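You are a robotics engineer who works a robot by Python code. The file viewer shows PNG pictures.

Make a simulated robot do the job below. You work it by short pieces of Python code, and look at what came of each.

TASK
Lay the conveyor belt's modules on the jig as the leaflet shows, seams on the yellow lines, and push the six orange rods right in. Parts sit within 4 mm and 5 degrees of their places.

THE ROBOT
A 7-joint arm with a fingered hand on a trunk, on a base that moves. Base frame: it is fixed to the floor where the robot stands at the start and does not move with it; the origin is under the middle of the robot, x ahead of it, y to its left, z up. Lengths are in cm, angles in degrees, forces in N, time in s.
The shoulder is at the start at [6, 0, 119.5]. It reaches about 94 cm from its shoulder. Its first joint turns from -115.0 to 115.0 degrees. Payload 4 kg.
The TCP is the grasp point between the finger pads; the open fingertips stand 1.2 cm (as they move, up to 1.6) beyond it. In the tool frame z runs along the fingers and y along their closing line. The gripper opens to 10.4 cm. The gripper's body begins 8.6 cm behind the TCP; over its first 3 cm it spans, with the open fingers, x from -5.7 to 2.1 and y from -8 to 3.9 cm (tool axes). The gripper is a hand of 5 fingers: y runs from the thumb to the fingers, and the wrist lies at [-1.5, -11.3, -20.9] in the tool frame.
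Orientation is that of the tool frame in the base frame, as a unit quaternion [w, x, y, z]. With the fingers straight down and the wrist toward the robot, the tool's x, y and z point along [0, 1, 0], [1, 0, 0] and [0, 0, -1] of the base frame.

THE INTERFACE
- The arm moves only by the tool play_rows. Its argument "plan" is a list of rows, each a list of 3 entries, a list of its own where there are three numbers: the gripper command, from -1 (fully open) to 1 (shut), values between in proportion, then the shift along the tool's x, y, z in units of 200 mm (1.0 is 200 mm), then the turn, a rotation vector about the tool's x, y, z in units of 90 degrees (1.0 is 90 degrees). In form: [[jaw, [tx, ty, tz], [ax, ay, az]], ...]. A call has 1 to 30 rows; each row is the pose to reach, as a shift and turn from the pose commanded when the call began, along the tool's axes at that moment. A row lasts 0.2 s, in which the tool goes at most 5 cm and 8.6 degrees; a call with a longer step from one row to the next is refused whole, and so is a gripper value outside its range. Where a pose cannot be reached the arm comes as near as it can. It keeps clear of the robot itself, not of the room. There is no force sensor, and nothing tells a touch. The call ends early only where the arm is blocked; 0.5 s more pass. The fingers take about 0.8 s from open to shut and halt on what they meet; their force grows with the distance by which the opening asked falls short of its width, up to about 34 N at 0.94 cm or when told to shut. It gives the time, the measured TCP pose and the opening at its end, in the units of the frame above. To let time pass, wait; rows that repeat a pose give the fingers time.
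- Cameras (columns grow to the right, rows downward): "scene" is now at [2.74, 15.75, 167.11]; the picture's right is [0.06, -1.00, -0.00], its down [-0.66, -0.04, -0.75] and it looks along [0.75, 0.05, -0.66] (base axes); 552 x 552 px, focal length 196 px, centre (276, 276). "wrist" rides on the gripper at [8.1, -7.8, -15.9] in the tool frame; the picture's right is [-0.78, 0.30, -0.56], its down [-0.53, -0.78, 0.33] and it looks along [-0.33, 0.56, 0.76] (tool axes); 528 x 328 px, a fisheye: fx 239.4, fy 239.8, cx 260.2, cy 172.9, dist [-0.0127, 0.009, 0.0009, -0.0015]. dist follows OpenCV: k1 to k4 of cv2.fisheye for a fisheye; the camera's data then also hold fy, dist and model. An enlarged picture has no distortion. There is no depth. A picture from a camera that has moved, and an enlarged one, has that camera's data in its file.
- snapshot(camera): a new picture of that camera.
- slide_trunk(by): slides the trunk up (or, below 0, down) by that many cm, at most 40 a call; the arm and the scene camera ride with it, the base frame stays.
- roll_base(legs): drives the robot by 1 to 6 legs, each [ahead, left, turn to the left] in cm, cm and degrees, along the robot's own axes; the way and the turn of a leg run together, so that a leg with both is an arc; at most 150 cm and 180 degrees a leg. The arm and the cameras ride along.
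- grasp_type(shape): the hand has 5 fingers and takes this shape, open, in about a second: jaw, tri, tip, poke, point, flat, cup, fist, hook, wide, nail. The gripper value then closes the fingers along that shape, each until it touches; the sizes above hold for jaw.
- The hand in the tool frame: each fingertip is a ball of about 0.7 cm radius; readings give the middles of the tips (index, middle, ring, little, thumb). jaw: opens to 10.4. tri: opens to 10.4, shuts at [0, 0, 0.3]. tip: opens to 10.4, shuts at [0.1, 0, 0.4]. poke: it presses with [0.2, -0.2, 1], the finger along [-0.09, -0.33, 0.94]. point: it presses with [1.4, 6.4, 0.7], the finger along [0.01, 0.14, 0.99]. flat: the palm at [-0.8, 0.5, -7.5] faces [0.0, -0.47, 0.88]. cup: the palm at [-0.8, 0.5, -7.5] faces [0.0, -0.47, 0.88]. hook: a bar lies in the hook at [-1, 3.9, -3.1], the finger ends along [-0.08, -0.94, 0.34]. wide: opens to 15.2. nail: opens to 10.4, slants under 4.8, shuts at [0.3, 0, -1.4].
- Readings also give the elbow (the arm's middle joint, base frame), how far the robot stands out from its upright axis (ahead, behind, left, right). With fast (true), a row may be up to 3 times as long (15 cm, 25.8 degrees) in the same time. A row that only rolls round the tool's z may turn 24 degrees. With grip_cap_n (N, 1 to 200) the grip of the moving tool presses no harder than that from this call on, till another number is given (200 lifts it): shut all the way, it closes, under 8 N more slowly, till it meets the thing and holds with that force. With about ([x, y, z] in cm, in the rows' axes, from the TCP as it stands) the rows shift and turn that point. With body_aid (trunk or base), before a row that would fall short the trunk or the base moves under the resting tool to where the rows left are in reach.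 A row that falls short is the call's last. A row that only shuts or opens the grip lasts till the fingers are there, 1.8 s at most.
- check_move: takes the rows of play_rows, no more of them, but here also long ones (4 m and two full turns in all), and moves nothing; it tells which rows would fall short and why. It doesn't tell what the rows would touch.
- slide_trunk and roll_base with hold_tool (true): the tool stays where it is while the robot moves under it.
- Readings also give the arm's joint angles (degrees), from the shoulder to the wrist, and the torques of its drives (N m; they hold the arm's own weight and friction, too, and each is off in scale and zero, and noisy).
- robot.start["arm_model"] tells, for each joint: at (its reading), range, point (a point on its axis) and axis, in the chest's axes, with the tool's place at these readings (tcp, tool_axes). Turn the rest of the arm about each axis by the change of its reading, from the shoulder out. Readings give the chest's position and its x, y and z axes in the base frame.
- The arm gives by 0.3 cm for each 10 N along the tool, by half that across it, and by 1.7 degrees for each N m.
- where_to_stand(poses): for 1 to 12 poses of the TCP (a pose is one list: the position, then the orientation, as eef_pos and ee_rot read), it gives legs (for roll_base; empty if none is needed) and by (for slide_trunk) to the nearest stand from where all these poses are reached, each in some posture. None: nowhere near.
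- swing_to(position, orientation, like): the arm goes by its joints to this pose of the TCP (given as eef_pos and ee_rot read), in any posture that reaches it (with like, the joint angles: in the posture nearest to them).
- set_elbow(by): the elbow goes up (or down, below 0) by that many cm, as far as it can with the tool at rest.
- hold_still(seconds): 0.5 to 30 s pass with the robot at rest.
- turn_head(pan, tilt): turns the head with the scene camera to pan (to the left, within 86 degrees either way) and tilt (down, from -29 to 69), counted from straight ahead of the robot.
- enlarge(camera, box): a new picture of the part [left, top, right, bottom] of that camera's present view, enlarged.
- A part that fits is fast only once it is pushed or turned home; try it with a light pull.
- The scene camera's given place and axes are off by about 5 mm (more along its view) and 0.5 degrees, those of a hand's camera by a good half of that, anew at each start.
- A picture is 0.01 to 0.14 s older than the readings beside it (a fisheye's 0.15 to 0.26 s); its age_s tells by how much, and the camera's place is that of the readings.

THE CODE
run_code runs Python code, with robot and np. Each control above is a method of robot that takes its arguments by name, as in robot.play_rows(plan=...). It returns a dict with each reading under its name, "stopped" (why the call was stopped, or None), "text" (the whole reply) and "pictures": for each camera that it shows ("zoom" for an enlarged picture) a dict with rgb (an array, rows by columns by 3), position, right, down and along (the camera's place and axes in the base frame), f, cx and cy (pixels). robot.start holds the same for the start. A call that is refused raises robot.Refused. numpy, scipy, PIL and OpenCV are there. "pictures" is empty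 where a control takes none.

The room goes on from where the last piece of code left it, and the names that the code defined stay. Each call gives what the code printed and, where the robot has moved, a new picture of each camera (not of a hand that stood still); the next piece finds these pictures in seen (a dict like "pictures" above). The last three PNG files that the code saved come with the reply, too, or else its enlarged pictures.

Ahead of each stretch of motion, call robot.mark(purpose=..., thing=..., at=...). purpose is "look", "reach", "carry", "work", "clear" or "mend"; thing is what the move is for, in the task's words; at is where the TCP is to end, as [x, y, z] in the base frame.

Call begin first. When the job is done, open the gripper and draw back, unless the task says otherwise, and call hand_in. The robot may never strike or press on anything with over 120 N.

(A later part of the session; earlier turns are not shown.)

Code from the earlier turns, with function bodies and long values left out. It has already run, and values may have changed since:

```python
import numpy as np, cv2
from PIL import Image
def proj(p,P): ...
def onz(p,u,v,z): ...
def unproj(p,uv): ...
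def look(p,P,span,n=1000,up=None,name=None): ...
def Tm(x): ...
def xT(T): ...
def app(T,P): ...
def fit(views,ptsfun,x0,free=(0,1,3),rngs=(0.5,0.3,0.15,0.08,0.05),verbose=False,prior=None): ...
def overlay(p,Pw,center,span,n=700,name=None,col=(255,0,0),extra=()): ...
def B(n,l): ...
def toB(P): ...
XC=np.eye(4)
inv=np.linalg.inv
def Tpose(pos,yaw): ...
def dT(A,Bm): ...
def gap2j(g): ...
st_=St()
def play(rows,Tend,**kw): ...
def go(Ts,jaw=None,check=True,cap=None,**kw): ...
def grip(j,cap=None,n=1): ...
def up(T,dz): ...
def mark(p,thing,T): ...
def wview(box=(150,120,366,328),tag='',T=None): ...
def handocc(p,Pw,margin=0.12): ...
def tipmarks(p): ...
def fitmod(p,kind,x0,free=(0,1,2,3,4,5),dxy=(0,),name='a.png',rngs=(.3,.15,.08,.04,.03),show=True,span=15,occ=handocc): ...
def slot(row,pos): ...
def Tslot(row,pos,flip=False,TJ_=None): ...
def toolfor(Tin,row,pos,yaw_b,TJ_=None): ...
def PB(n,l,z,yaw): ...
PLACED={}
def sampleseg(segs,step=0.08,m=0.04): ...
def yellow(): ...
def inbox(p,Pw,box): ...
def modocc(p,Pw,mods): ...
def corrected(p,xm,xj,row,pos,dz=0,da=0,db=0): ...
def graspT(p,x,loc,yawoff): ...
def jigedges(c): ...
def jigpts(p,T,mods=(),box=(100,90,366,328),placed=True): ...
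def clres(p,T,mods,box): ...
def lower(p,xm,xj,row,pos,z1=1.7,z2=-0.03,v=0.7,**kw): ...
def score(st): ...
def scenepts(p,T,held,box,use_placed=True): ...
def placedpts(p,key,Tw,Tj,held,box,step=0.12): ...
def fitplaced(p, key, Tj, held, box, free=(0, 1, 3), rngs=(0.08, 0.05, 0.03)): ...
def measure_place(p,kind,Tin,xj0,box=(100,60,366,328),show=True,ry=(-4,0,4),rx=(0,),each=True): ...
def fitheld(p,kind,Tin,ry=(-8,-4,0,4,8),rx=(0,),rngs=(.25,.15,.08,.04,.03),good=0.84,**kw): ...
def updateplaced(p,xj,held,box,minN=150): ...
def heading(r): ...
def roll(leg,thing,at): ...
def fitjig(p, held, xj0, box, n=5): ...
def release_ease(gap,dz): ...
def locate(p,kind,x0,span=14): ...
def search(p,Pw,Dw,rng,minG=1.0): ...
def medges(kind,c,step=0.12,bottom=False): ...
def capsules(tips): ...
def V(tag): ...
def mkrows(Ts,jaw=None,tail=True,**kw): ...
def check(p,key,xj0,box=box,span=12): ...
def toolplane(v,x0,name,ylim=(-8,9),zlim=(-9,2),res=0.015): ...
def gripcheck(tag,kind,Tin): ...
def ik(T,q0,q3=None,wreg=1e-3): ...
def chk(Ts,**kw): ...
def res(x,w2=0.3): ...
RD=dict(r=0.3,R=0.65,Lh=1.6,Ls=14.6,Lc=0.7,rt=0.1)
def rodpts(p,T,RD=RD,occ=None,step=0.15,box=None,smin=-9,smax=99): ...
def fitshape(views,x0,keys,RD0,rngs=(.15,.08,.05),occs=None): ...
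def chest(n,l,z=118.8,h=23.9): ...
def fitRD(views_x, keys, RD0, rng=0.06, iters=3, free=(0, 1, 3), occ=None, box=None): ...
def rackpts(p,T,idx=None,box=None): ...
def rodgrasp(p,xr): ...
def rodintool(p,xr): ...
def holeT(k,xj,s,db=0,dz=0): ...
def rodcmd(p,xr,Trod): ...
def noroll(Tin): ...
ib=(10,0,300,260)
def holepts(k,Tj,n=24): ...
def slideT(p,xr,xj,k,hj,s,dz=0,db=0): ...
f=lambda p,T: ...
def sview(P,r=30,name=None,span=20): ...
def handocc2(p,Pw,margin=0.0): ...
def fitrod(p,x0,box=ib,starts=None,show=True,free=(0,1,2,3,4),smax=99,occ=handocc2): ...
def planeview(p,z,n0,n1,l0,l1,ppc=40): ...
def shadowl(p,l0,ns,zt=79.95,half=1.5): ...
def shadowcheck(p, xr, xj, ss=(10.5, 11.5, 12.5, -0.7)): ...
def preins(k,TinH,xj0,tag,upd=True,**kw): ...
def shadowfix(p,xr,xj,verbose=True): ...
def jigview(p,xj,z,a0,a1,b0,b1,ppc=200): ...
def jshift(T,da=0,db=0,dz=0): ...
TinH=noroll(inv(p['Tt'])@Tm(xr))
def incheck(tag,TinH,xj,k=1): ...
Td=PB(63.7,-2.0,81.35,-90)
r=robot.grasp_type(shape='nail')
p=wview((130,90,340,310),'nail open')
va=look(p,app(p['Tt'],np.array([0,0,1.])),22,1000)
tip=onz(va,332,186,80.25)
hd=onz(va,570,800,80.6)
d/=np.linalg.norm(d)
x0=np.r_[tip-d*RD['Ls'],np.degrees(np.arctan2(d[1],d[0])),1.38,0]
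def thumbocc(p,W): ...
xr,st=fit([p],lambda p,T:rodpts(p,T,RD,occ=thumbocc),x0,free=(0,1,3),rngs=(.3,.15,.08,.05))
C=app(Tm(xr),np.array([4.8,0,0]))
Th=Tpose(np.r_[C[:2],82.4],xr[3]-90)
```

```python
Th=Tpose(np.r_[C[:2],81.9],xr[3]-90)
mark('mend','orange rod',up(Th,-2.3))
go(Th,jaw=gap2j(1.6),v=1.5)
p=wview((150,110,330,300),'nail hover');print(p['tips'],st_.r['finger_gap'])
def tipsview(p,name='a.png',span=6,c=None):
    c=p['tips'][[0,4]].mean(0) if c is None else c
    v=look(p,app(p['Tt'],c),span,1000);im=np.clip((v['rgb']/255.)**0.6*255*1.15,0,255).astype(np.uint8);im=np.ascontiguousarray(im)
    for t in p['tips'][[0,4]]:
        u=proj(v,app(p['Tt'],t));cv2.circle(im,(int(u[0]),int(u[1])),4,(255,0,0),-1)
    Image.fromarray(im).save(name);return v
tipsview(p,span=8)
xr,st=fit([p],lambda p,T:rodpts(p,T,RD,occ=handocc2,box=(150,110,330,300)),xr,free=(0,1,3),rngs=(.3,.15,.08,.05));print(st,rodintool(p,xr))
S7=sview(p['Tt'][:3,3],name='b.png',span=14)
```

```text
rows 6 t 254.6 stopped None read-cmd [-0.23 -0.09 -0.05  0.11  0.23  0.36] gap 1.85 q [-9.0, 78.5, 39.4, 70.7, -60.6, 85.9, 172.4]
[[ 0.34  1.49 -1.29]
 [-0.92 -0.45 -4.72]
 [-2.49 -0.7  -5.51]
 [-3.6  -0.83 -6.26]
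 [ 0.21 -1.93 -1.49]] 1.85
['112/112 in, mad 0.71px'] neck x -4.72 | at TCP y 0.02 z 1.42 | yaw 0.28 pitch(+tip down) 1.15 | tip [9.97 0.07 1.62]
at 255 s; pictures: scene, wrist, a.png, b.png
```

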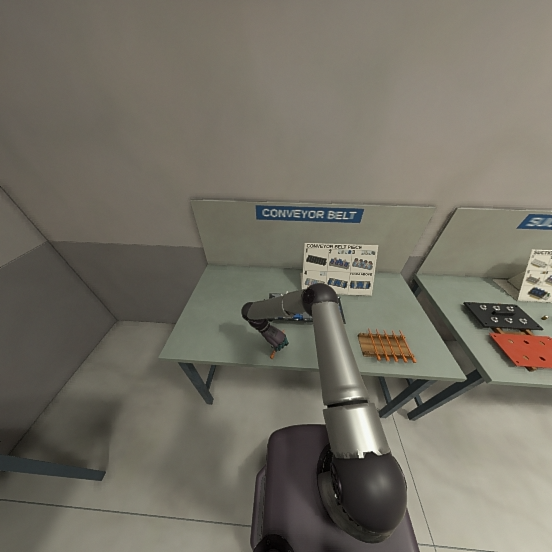

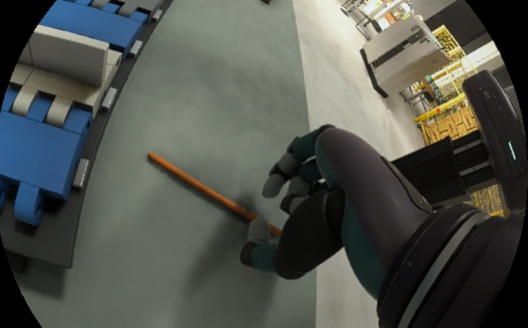

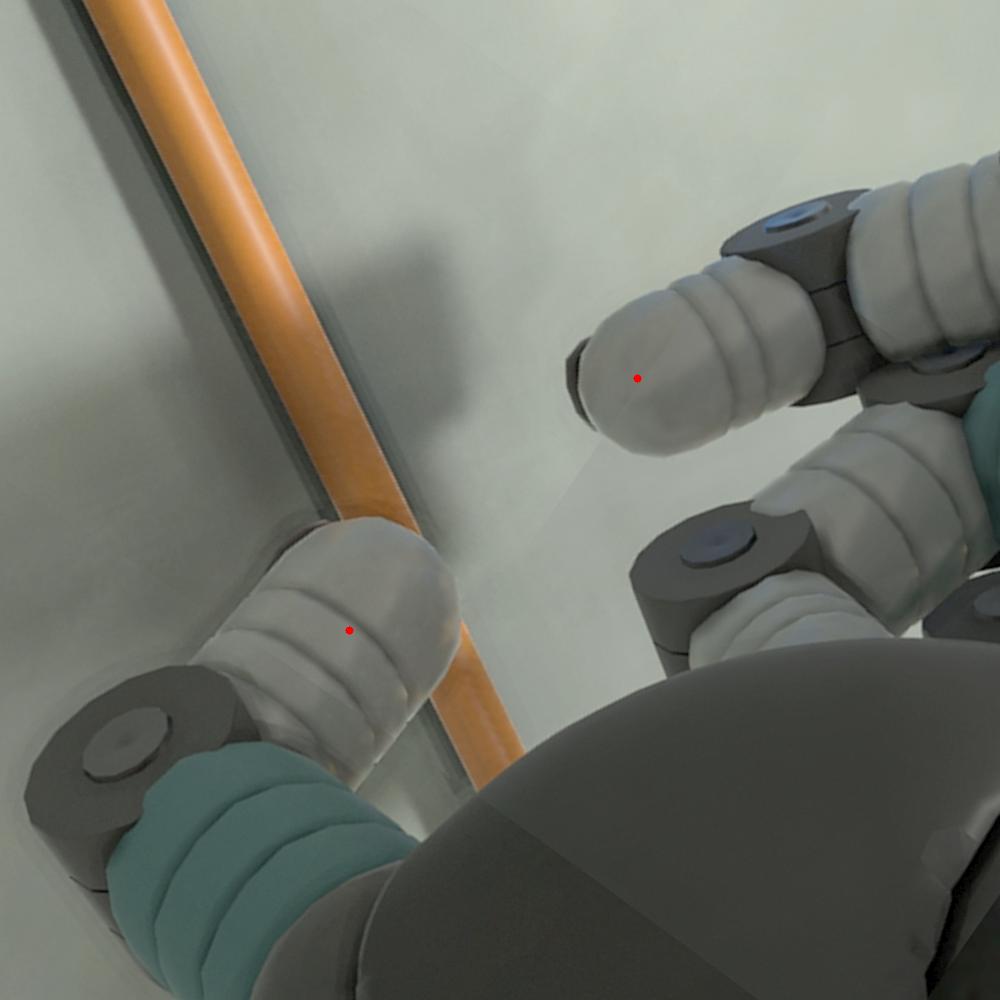

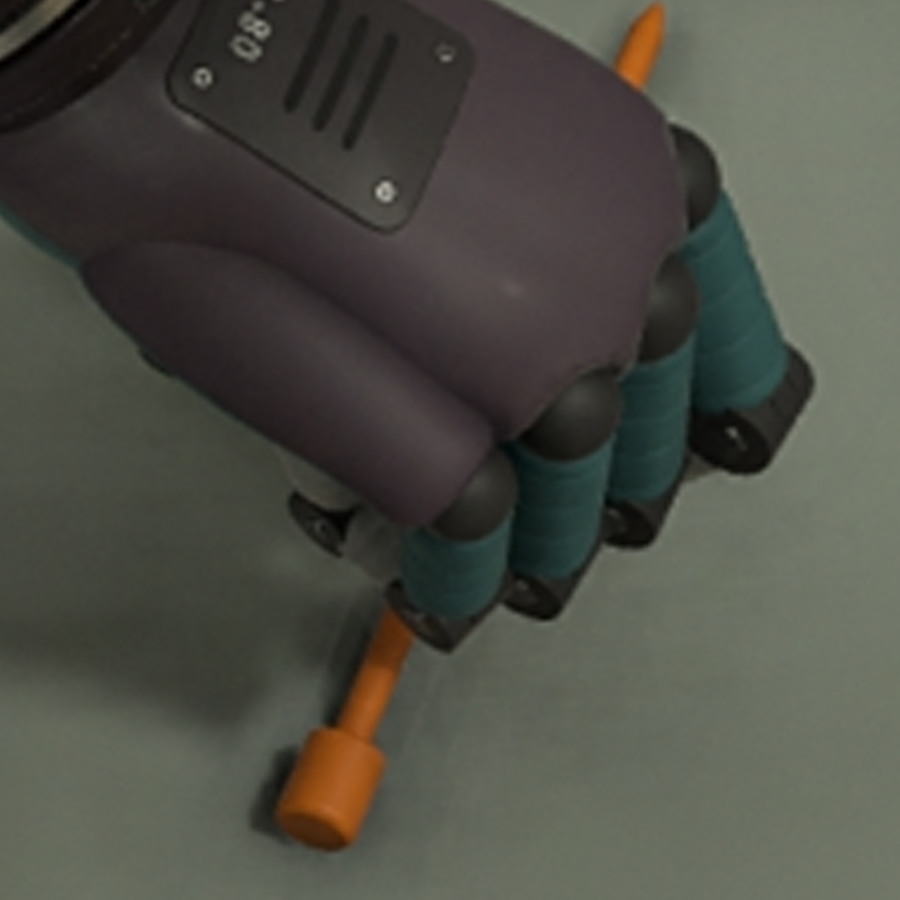

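```python
Tg=st_.T.copy();Tg[:3,3]+=Tg[:3,:3]@np.array([-0.2,0.12,0]);Tg[2,3]=79.08
go(Tg,v=0.9,tail=False);print(st_.r['fingertips'])
p=wview((200,130,330,290),'nail down');tipsview(p,'b.png',span=7)
grip(1,cap=5,n=1)
p=wview((200,130,330,290),'nail shut');tipsview(p,'a.png',span=7);
```

```text
rows 4 t 256.1 stopped None read-cmd [-0.26 -0.26  0.18  0.11  0.12  0.36] gap 1.61 q [-10.1, 81.4, 37.8, 69.0, -61.1, 83.8, 172.7]
[[0.36, 1.48, -1.39], [-0.92, -0.45, -4.72], [-2.5, -0.74, -5.61], [-3.6, -0.83, -6.26], [0.29, -1.6, -1.47]]
rows 1 t 256.9 stopped None read-cmd [-0.22 -0.32  0.16 -0.    0.11  0.24] gap 0.61 q [-10.1, 81.4, 37.7, 68.9, -61.0, 84.0, 172.7]
tips [[0.43, 0.77, -1.37], [-0.92, -0.45, -4.72], [-2.5, -0.74, -5.61], [-3.6, -0.83, -6.26], [0.17, -1.17, -1.47]]
at 257 s; pictures: scene, wrist, b.png, a.png
```

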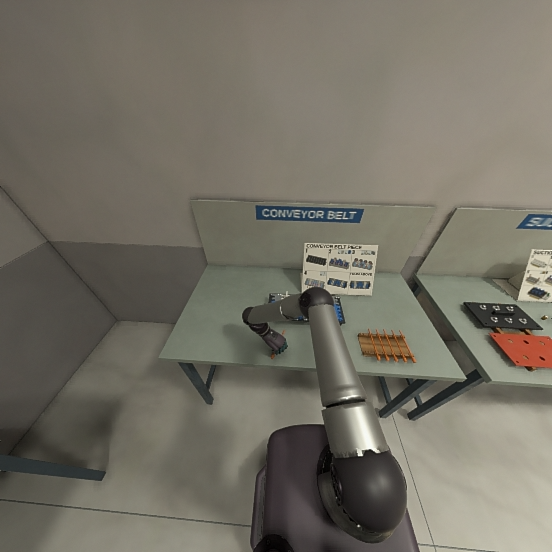

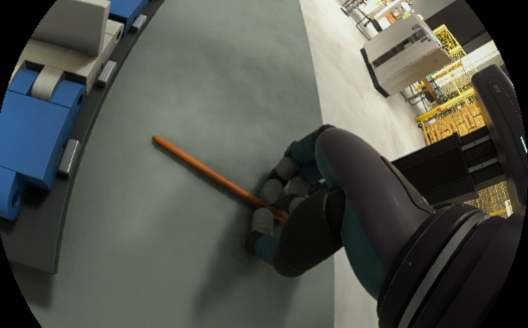

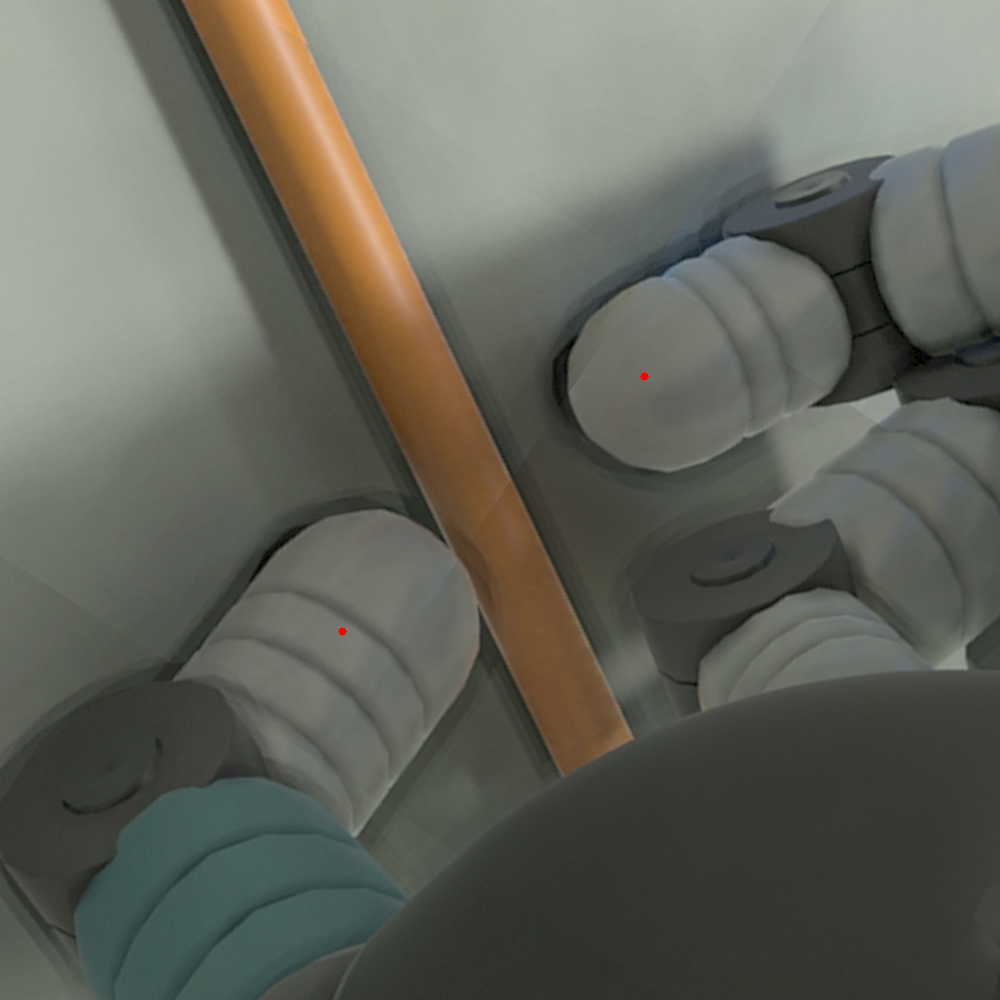

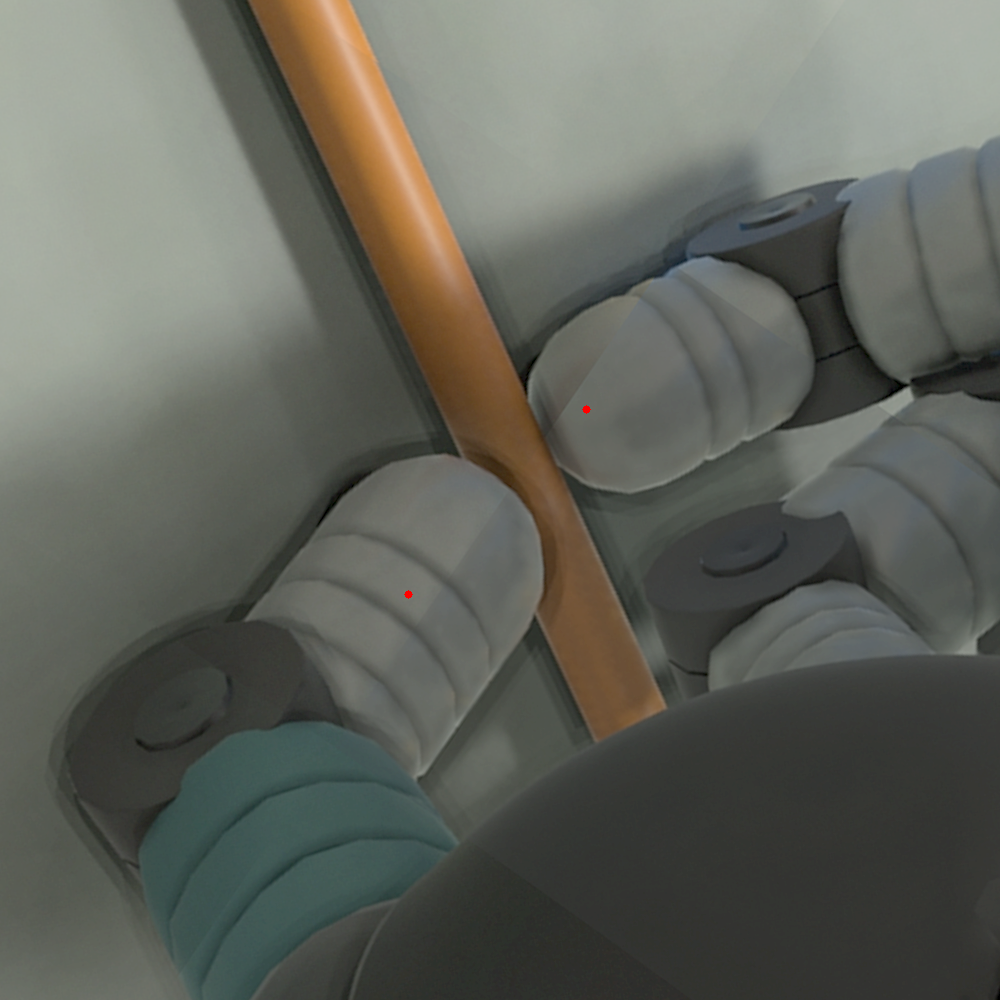

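```python
ib2=(110,90,330,290)
x0=fit([p],lambda p,T:rodpts(p,T,RD,occ=handocc2,smax=11),xr,free=(0,1,3),rngs=(.4,.2,.1,.05))[0];print(rodintool(p,x0))
TinH=noroll(inv(p['Tt'])@Tm(x0))
go(up(st_.T,1.6),v=0.8)
p=wview(ib2,'nail lifted');print(p['tips'][[0,4]])
xr=fitrod(p,xT(p['Tt']@TinH),ib2,starts=[(0,0)]+[(a,b) for a in(-.4,0,.4) for b in(-6,-3,0,3,6)])
tipsview(p,'b.png',span=7);
```

```text
Traceback (most recent call last):
  File "code144", line 2, in <module>
    x0=fit([p],lambda p,T:rodpts(p,T,RD,occ=handocc2,smax=11),xr,free=(0,1,3),rngs=(.4,.2,.1,.05))[0];print(rodintool(p,x0))
       ~~~^^^^^^^^^^^^^^^^^^^^^^^^^^^^^^^^^^^^^^^^^^^^^^^^^^^^^^^^^^^^^^^^^^^^^^^^^^^^^^^^^^^^^^^^
  File "code14", line 89, in fit
    s=least_squares(f,x[free],loss='cauchy',x_scale=[1 if i<3 else 10 for i in free]);x[free]=s.x
  File "code14", line 87, in f
    r=np.concatenate([((proj(p,app(T,P))-q)*n).sum(1)/s for p,P,q,n,s,_,_ in M])
ValueError: need at least one array to concatenate
at 257 s; pictures: none, as the robot has not moved
```

```python
TinH=np.diag([1.,-1,-1,1]);TinH[:3,3]=[-4.52,-0.1,-1.2]
go(up(st_.T,1.6),v=0.8)
p=wview(ib2,'nail lifted');print(p['tips'][[0,4]])
look(p,app(p['Tt'],np.array([4,0,-1.])),16,1000,name='a.png');tipsview(p,'b.png',span=7);
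```

```text
rows 5 t 258.2 stopped None read-cmd [-0.2  -0.05 -0.15 -0.    0.11  0.24] gap 0.3 q [-9.9, 79.5, 37.8, 70.2, -60.2, 84.5, 172.7]
[[ 0.53  0.61 -1.57]
 [ 0.2  -1.04 -1.61]]
at 258 s; pictures: scene, wrist, a.png, b.png
```

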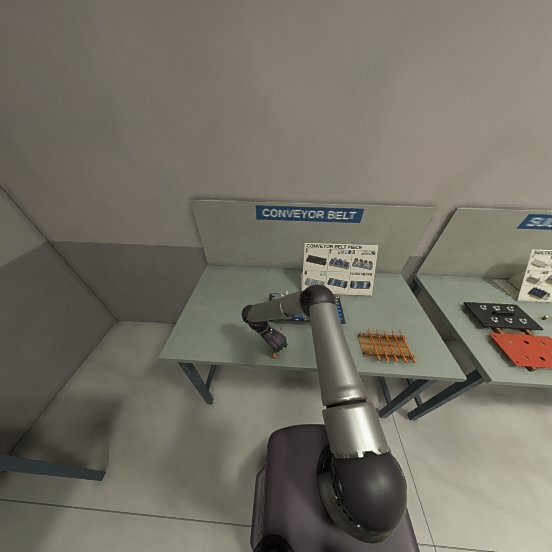

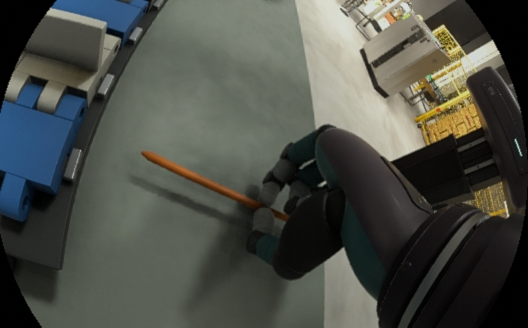

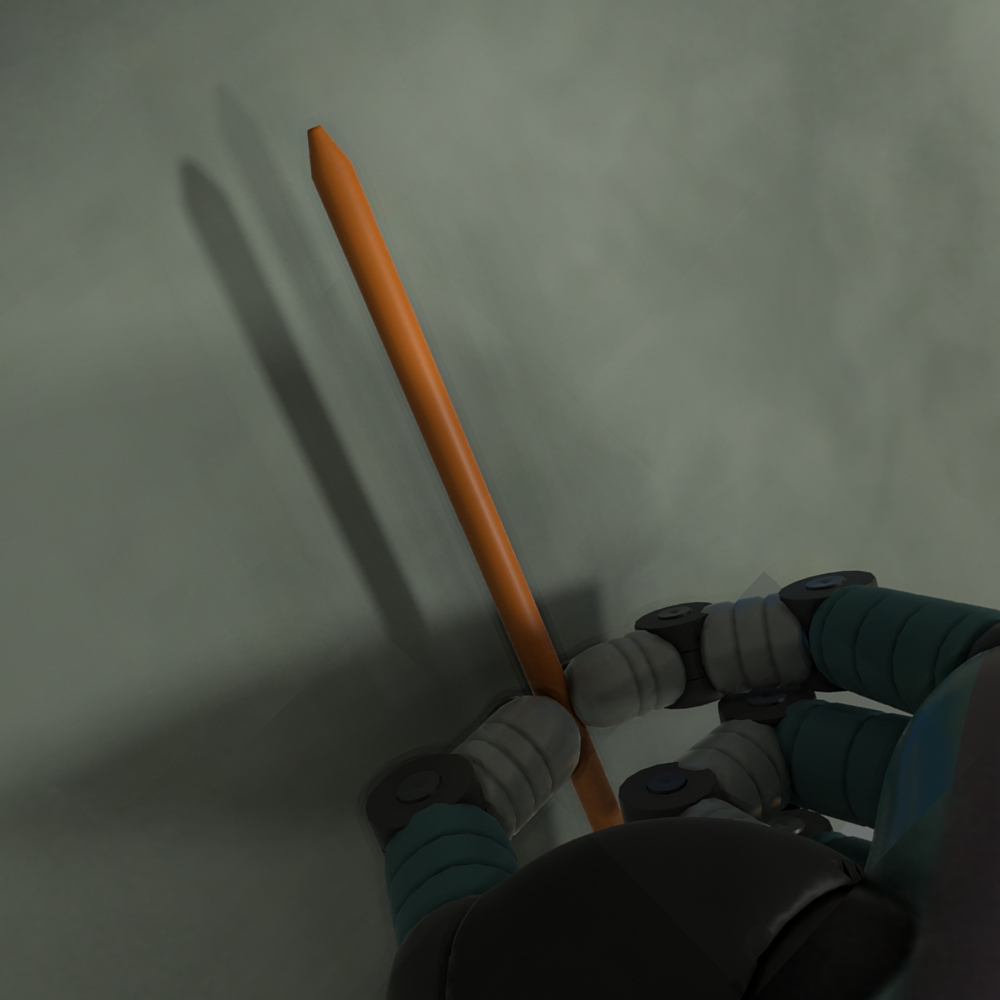

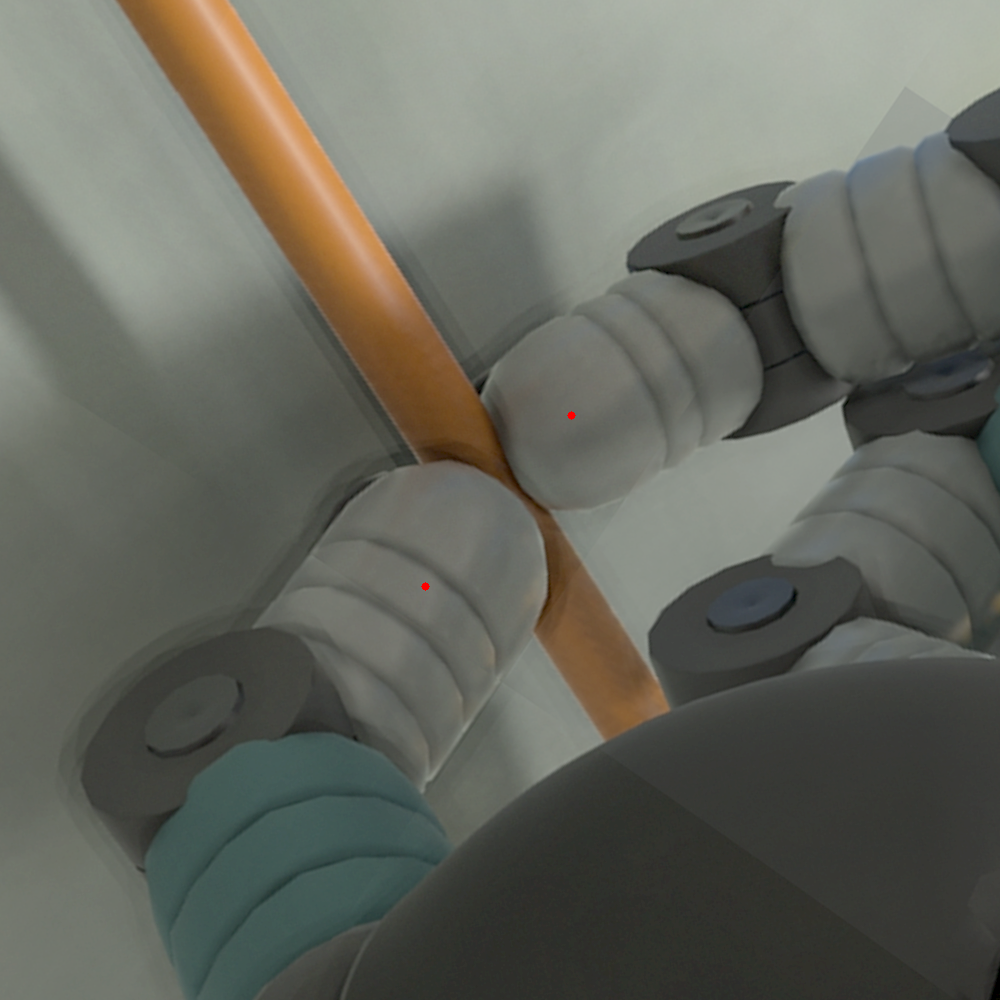

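```python
def rodinit(p,box,ztcp=-1.0):
    # orange blob -> line; start with the rod level in the tool at height ztcp
    im=p['rgb'].astype(float);m=(im[...,0]>1.45*im[...,1])&(im[...,0]>2.2*im[...,2])&(im[...,0]>45)
    nl,lab,stt,cen=cv2.connectedComponentsWithStats(m.astype(np.uint8))
    u0=proj(p,app(p['Tt'],np.array([2.5,0,ztcp])));best=None
    for i in range(1,nl):
        if stt[i,4]<1500: continue
        ys,xs=np.nonzero(lab==i);dd=np.hypot(xs-u0[0],ys-u0[1]).min()
        if best is None or dd<best[0]: best=(dd,xs,ys)
    _,xs,ys=best;sel=np.random.default_rng(0).choice(len(xs),1500)
    d=unproj(p,np.stack([xs[sel],ys[sel]],-1).astype(float))@XC[:3,:3].T;c=XC[:3,3];X=c+d*((ztcp-c[2])/d[:,2])[:,None]
    k=X[:,0]>1.5;a,b=np.polyfit(X[k,0],X[k,1],1);xt=np.percentile(X[:,0],99.9)
    dd=np.array([1,a,0])/np.hypot(1,a);T=np.eye(4);T[:3,0]=dd;T[:3,3]=np.array([xt,a*xt+b,ztcp])-dd*RD['Ls'];return noroll(T)
TinH=rodinit(p,ib2)
xr=fitrod(p,xT(p['Tt']@TinH),ib2)
def shadow2(p,xr,zt,ss):
    out=[];T=Tm(xr);c=p['position'];e=np.cross([0,0,1.],T[:3,0]);e/=np.linalg.norm(e)
    for s in ss:
        P=app(T,np.array([s,0,0.]));Pb=toB(P);h=P[2]-zt;sl=0.565+0.0042*(Pb[1]+2.6);L=np.r_[B(0.2,sl)-B(0,0),-1]
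        S0=P+L*h;u=np.arange(-1.5,1.5,0.025);t=np.array([T[0,0],T[1,0],0])
        X=S0+u[None,:,None]*e+np.linspace(-.4,.4,17)[:,None,None]*t;uv=proj(p,X).astype(np.float32)
        im=cv2.remap(p['rgb'],uv[...,0],uv[...,1],cv2.INTER_LINEAR).astype(float).mean((0,2));im=cv2.GaussianBlur(im[None],(0,0),4)[0]
        k=22;g=im[2*k:]+im[:-2*k]-2*im[k:-k];i=g.argmax();v=(c-P)/(c-P)[2]
        out.append((s,u[i+k]/(L@e+v@e),g[i]))
    return np.array(out)
print(shadow2(p,xr,79.95,(8.5,9.5,10.5,11.5,12.5,13.3)).round(2))
S7=sview(p['Tt'][:3,3]);overlay(S7,app(Tm(xr),rodpts(S7,Tm(xr),RD)[0]),p['Tt'][:3,3],20,800,'b.png');
```

```text
rod neck x -4.54 | at TCP y -0.19 z -1.57 | yaw -7.79 pitch(+tip down) 0.04 | tip [10.01 -1.56 -1.57] ['240/240 in, mad 0.08px']
[[ 8.5  -0.26 81.28]
 [ 9.5  -0.24 84.01]
 [10.5  -0.24 85.28]
 [11.5  -0.21 81.74]
 [12.5  -0.19 65.05]
 [13.3  -0.19 61.38]]
at 258 s; pictures: a.png, b.png
```

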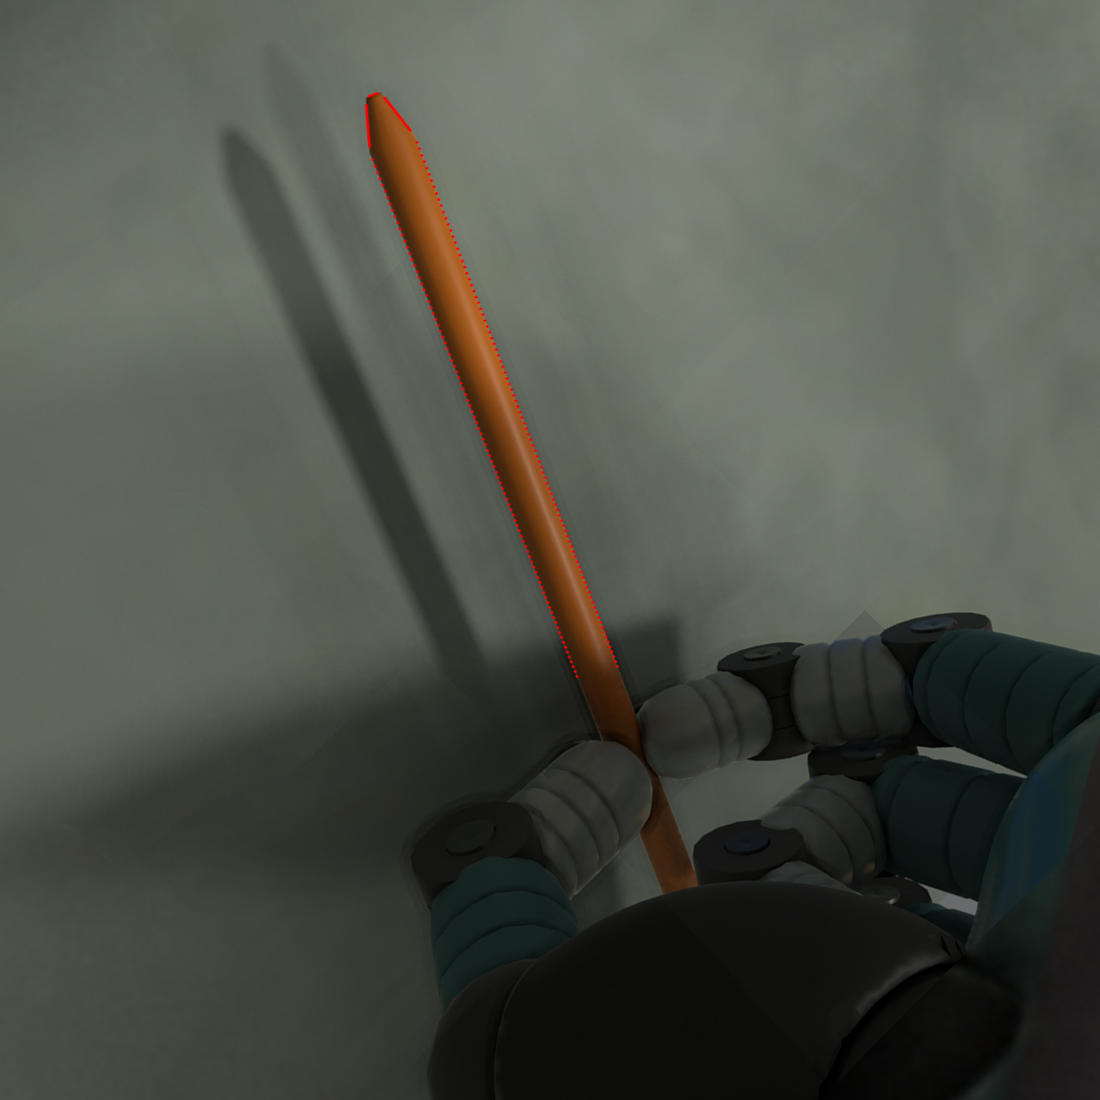

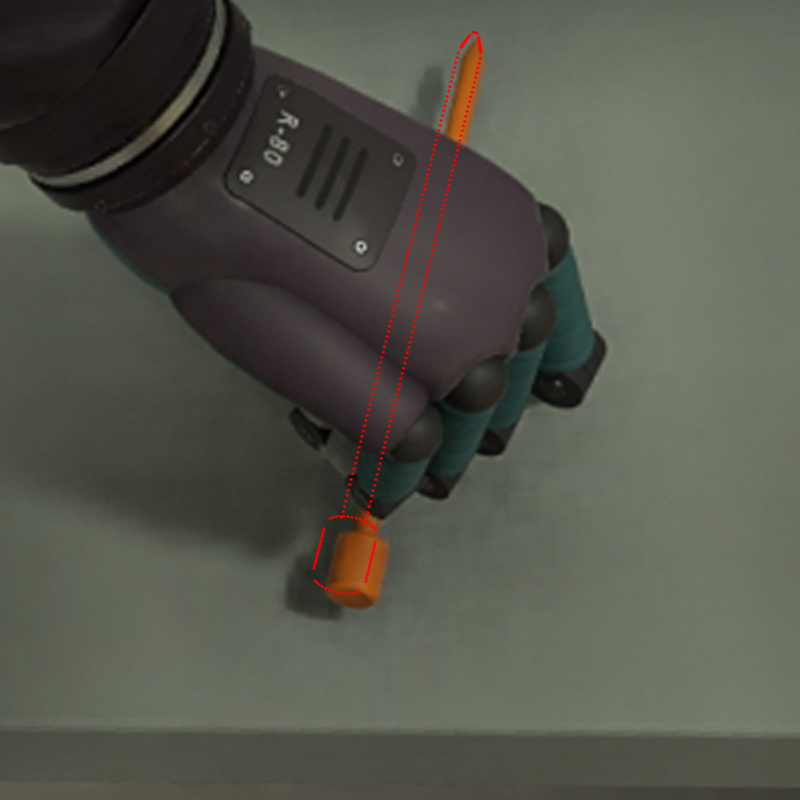

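```python
def depthfix(p,xr,c):
    T=Tm(xr);E=[]
    for s in(0,RD['Ls']):
        P=app(T,np.array([s,0,0.]));d=p['position']-P;d-=T[:3,0]*(d@T[:3,0])*(s<1);E.append(P+d/d[2]*np.polyval(c,s))
    d=E[1]-E[0];d/=np.linalg.norm(d);return np.r_[E[1]-d*RD['Ls'],np.degrees(np.arctan2(d[1],d[0])),-np.degrees(np.arcsin(d[2])),0]
xs_=depthfix(p,xr,[0.02,-0.45]);print(rodintool(p,xs_))
TinH=noroll(inv(p['Tt'])@Tm(xs_))
XJ2=np.array([81.58,18.77,84.55,23.17,0,0])
Tp=holeT(1,XJ2,-0.45,db=0.04)@inv(TinH);Ta=holeT(1,XJ2,-1.8,db=0.04)@inv(TinH);print(toB(Tp[:3,3]),xT(Tp))
mark('carry','orange rod',Tp)
go([Ta,Tp],v=1.2,blend=0.6,vend=0.3)
def plateshadow(p,xj,k,name='b.png'):
    b0=17.5-5*k;im=jigview(p,xj,0,-9.5,-7.0,b0-2,b0+2,250);im=np.ascontiguousarray(np.clip(im*1.8,0,255).astype(np.uint8))
    c=app(inv(Tm(xj)),p['position']);sl=0.56+0.0042*(b0-12.5)
    for bb,col in((b0+0.8*sl,(255,255,0)),(b0-0.8*(c[1]-b0)/(c[2]-0.8),(0,255,255))):
        u=int(round((b0+2-bb)*250));cv2.line(im,(u,0),(u,im.shape[0]),col,1)
    Image.fromarray(im).save(name);print('camera in jig',c.round(2),'view slope %.3f light slope %.3f'%((c[1]-b0)/(c[2]-0.8),sl));return im
def preins(k,TinH,xj0,tag,upd=True,**kw):
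    p=wview(ib,tag);print(p['tips'][[0,4]].tolist())
    T0_=rodinit(p,ib,(TinH[:3,3]+TinH[:3,0]*8)[2]);xr=fitrod(p,xT(p['Tt']@T0_),ib,show=False,**kw)
    xj=fitjig(p,[],xj0,ib,n=3)
    for key in PLACED:
        if key[0] in(k,k+1):
            x_,s_=fitplaced(p,key,Tm(xj),[],ib)
            if x_ is not None:
                print('  ',key,(x_[:4]-np.r_[slot(*key),0]).round(2),s_)
                if upd and score(s_)>0.8 and int(s_[0].split('/')[0])>100: PLACED[key]=(PLACED[key][0],Tm(x_))
    Tj=Tm(xj);H,hc=holepts(k,Tj);hj=app(inv(Tj),hc);R_=inv(Tj)@Tm(xr);tip=app(R_,np.array([RD['Ls'],0,0]))
    print('hole',hj.round(2),'tip-hole',(tip-hj).round(2),'rod yaw,pitch',xT(R_)[3:5].round(2))
    print('table shadow',shadow2(p,xr,79.95+xj[2]-84.56,(0.6,1.2,1.8,9.5,10.5,11.5,12.5)).round(2).tolist())
    overlay(p,app(Tm(xr),rodpts(p,Tm(xr),RD,occ=handocc2,box=ib,smin=.3)[0]),app(Tm(xr),np.array([9,0,0])),19,1100,'a.png',extra=[(app(Tj,scenepts(p,Tj,[],ib)[0]),(0,255,255)),(H,(255,255,0))])
    plateshadow(p,xj,k)
    return p,xr,xj,hj
p,xr,xj,hj=preins(1,TinH,XJ2,'pre1c')
```

```text
neck x -4.50 | at TCP y -0.02 z -1.22 | yaw -8.31 pitch(+tip down) -1.11 | tip [10.03 -1.49 -1.41]
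[64.258 -2.581 84.135] [ 59.998  23.151  84.135  14.857   1.094 179.84 ]
rows 7 t 259.9 stopped None read-cmd [-0.26 -0.16 -0.05 -0.28  0.05  0.2 ] gap 0.18 q [-8.9, 75.1, 36.9, 70.9, -63.2, 85.0, 160.8]
[[0.47, 0.57, -1.37], [0.22, -1.02, -1.52]]
rod neck x -4.51 | at TCP y -0.07 z -1.26 | yaw -6.95 pitch(+tip down) -0.78 | tip [10.07 -1.3  -1.4 ] ['242/242 in, mad 0.08px']
jig [81.634 18.79  84.598 23.152 -0.243  0.032] ['775/933 in, mad 0.65px']
   (1, 'Lf') [-0.04  0.05  0.    0.05] ['364/431 in, mad 0.71px']
   (2, 'Lb') [-0.02  0.02  0.    0.09] ['152/191 in, mad 0.50px']
   (2, 'Sf') [-0.01  0.04  0.    0.15] ['273/331 in, mad 0.46px']
hole [-7.49 12.54  0.8 ] tip-hole [-0.65 -0.18 -0.08] rod yaw,pitch [-1.14  0.72]
table shadow [[0.6, -0.91, 64.8], [1.2, -0.91, 45.2], [1.8, -0.12, 14.5], [9.5, 0.02, 64.61], [10.5, -0.0, 63.9], [11.5, -0.0, 64.7], [12.5, -0.0, 64.23]]
camera in jig [-8.76 19.3  15.25] view slope 0.470 light slope 0.560
at 260 s; pictures: scene, wrist, a.png, b.png
```

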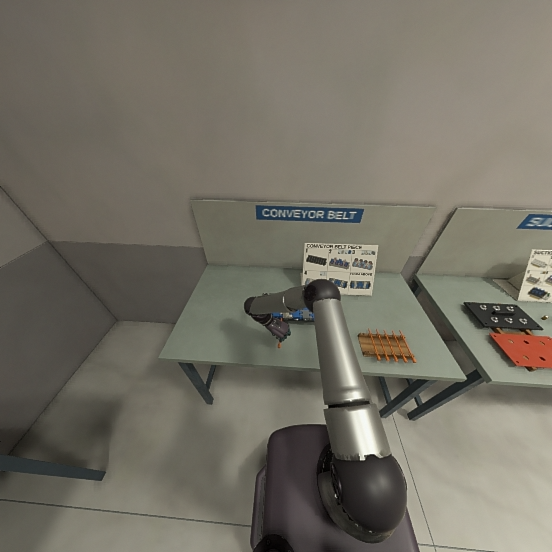

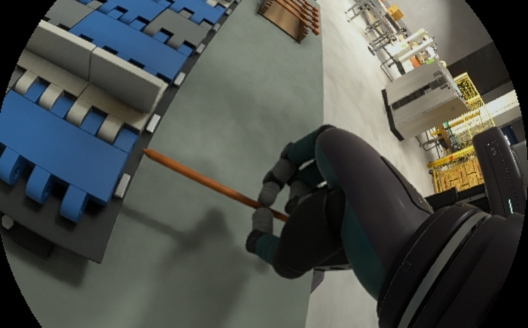

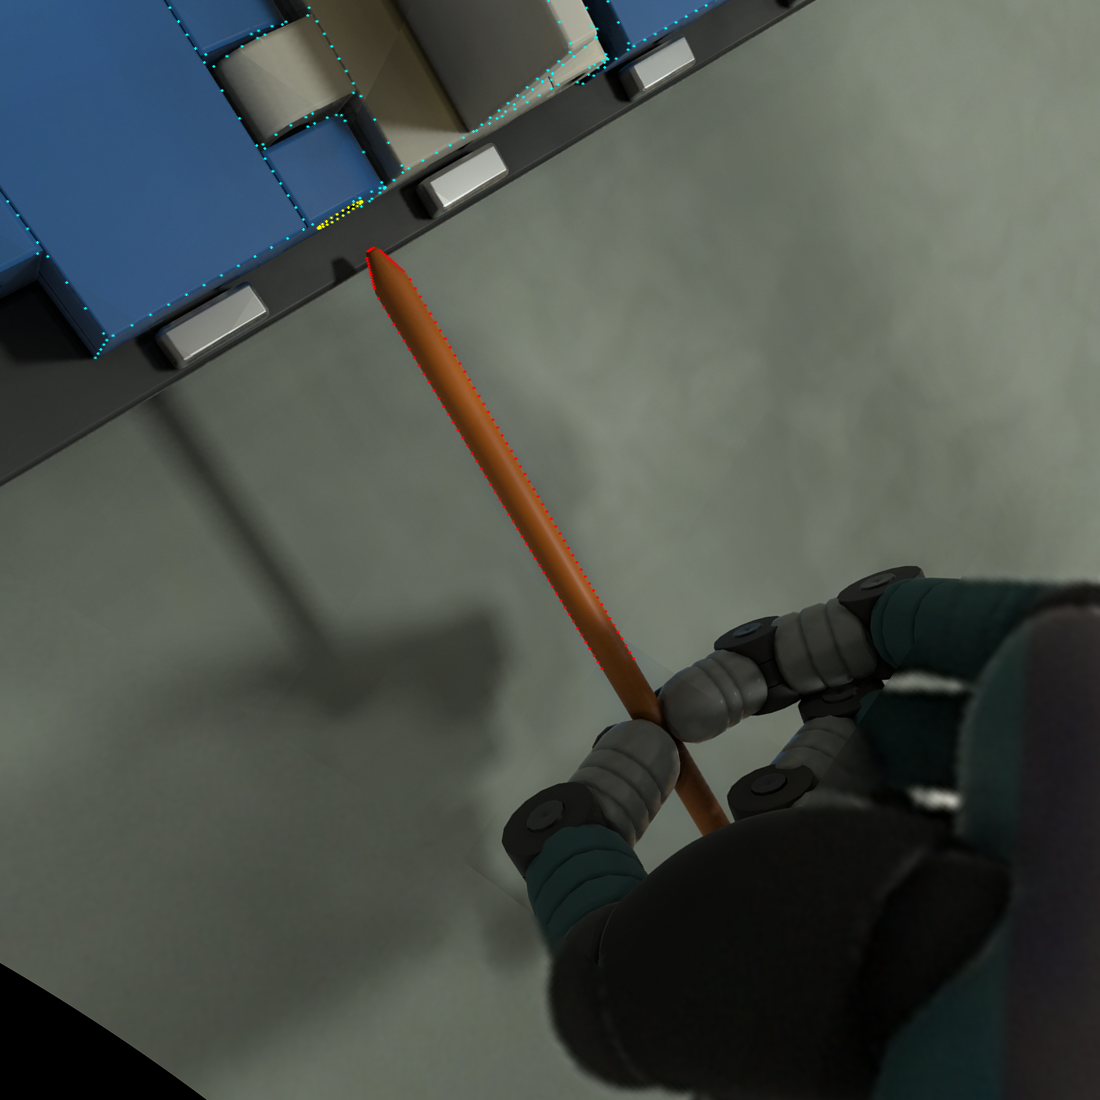

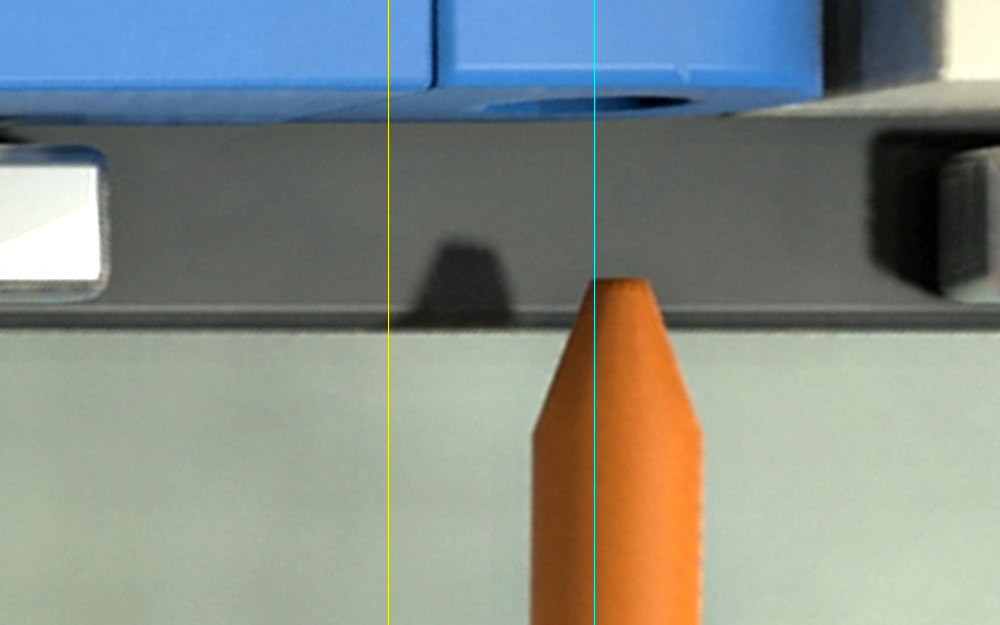

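```python
im=jigview(p,xj,0,-9,-2,14,21,150);Image.fromarray(np.clip(im*2.5,0,255).astype(np.uint8)).save('a.png')
c=app(inv(Tm(xj)),p['position']);print(c)
pi=V('in1');xji=fitjig(pi,[],xj,ib,n=3)
im=jigview(pi,xji,1.6,-9,-2,8,15,150);Image.fromarray(np.clip(im*1.5,0,255).astype(np.uint8)).save('b.png')
```

```text
[-8.755 19.296 15.25 ]
jig [81.589 18.82  84.527 23.101 -0.004  0.15 ] ['1363/1517 in, mad 0.61px']
at 260 s; pictures: a.png, b.png
```

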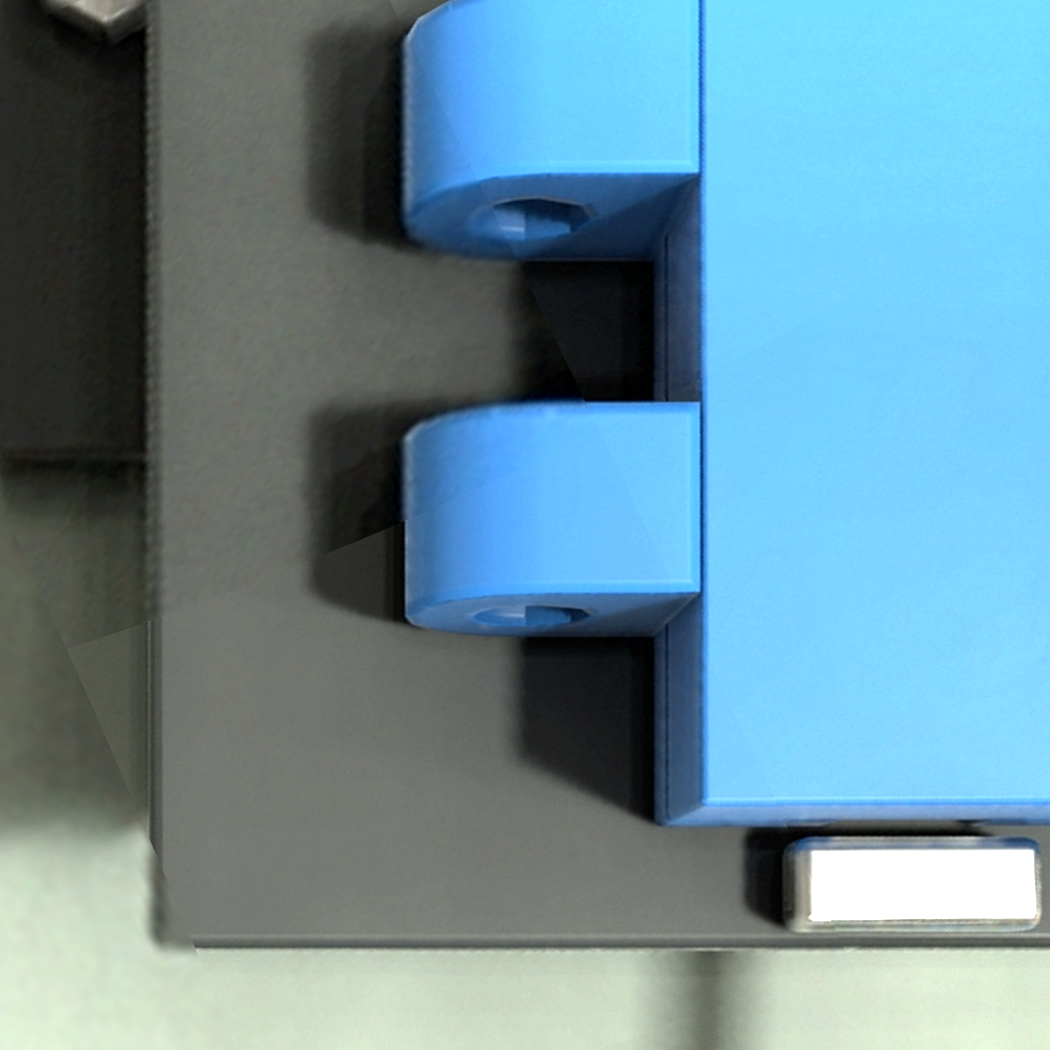

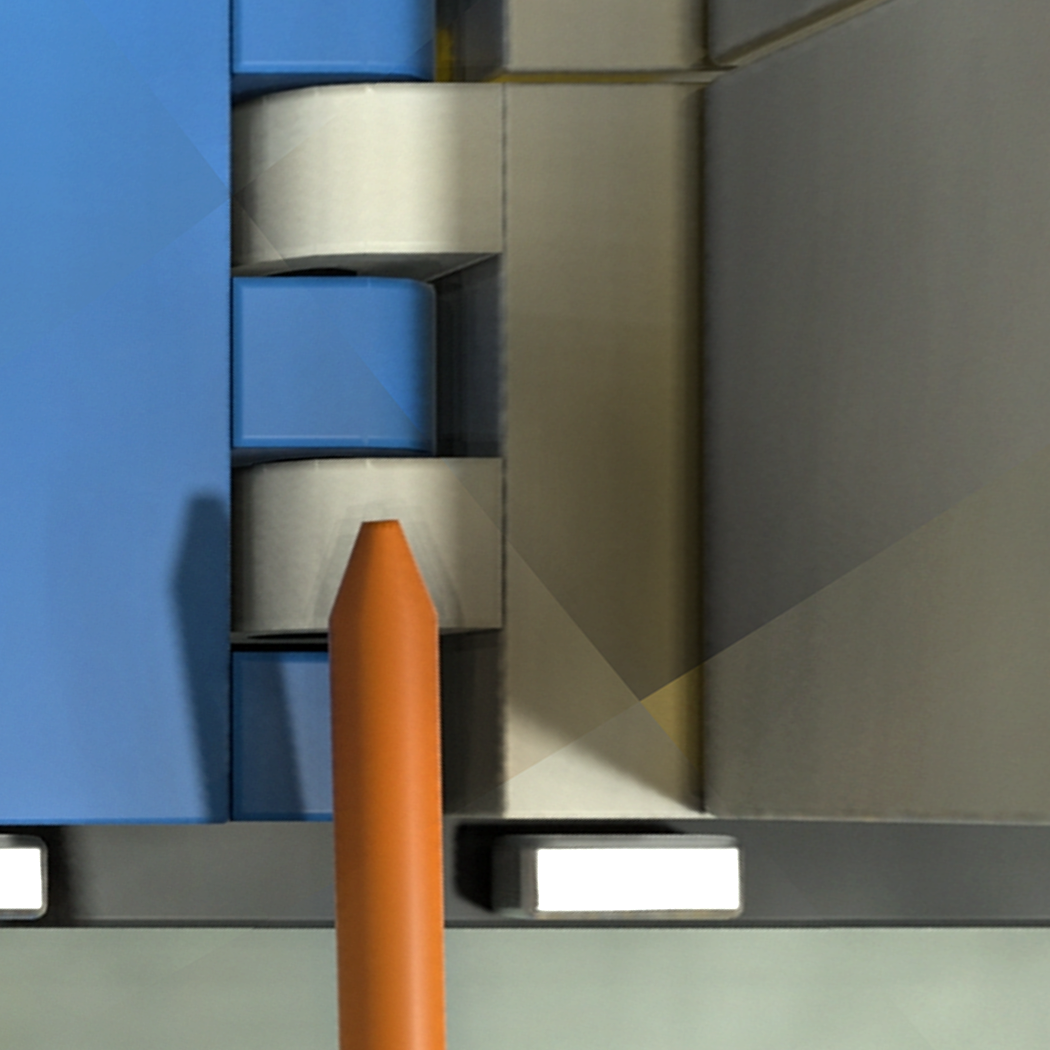

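```python
xs_=depthfix(p,xr,[0,-0.13]);R_=inv(Tm(xj))@Tm(xs_);print(app(R_,np.array([RD['Ls'],0,0]))-hj,xT(R_))
TinH=noroll(inv(p['Tt'])@Tm(xs_));Pre=(p,xs_,xj,hj)
Ta=slideT(*Pre[:3],1,hj,-0.4);Tb=slideT(*Pre[:3],1,hj,2.2);print(dT(st_.T,Ta))
mark('work','orange rod',slideT(*Pre[:3],1,hj,7.5))
go([Ta,Tb],v=0.5,w=0.8,blend=0.1)
p,xj,S7=incheck('in1d',TinH,xj)
```

```text
[-0.648 -0.237 -0.211] [-22.824  12.599   0.773  -1.139   0.716  -0.037]
[ 0.214  0.134  0.086  0.55  -0.554  1.136]
rows 9 t 261.8 stopped None read-cmd [-0.41 -0.03 -0.11  0.06  0.03  0.21] gap 0.17 q [-9.5, 76.3, 36.0, 65.8, -63.7, 84.8, 156.8]
[[ 0.47  0.57 -1.37]
 [-0.82 -0.29 -5.78]
 [ 0.22 -1.02 -1.52]]
jig [81.539 18.835 84.496 23.231 -0.06   0.116] ['1260/1417 in, mad 0.65px']
expected tip [-5.261 12.549  0.87 ]
at 262 s; pictures: scene, wrist, a.png, c.png, b.png
```

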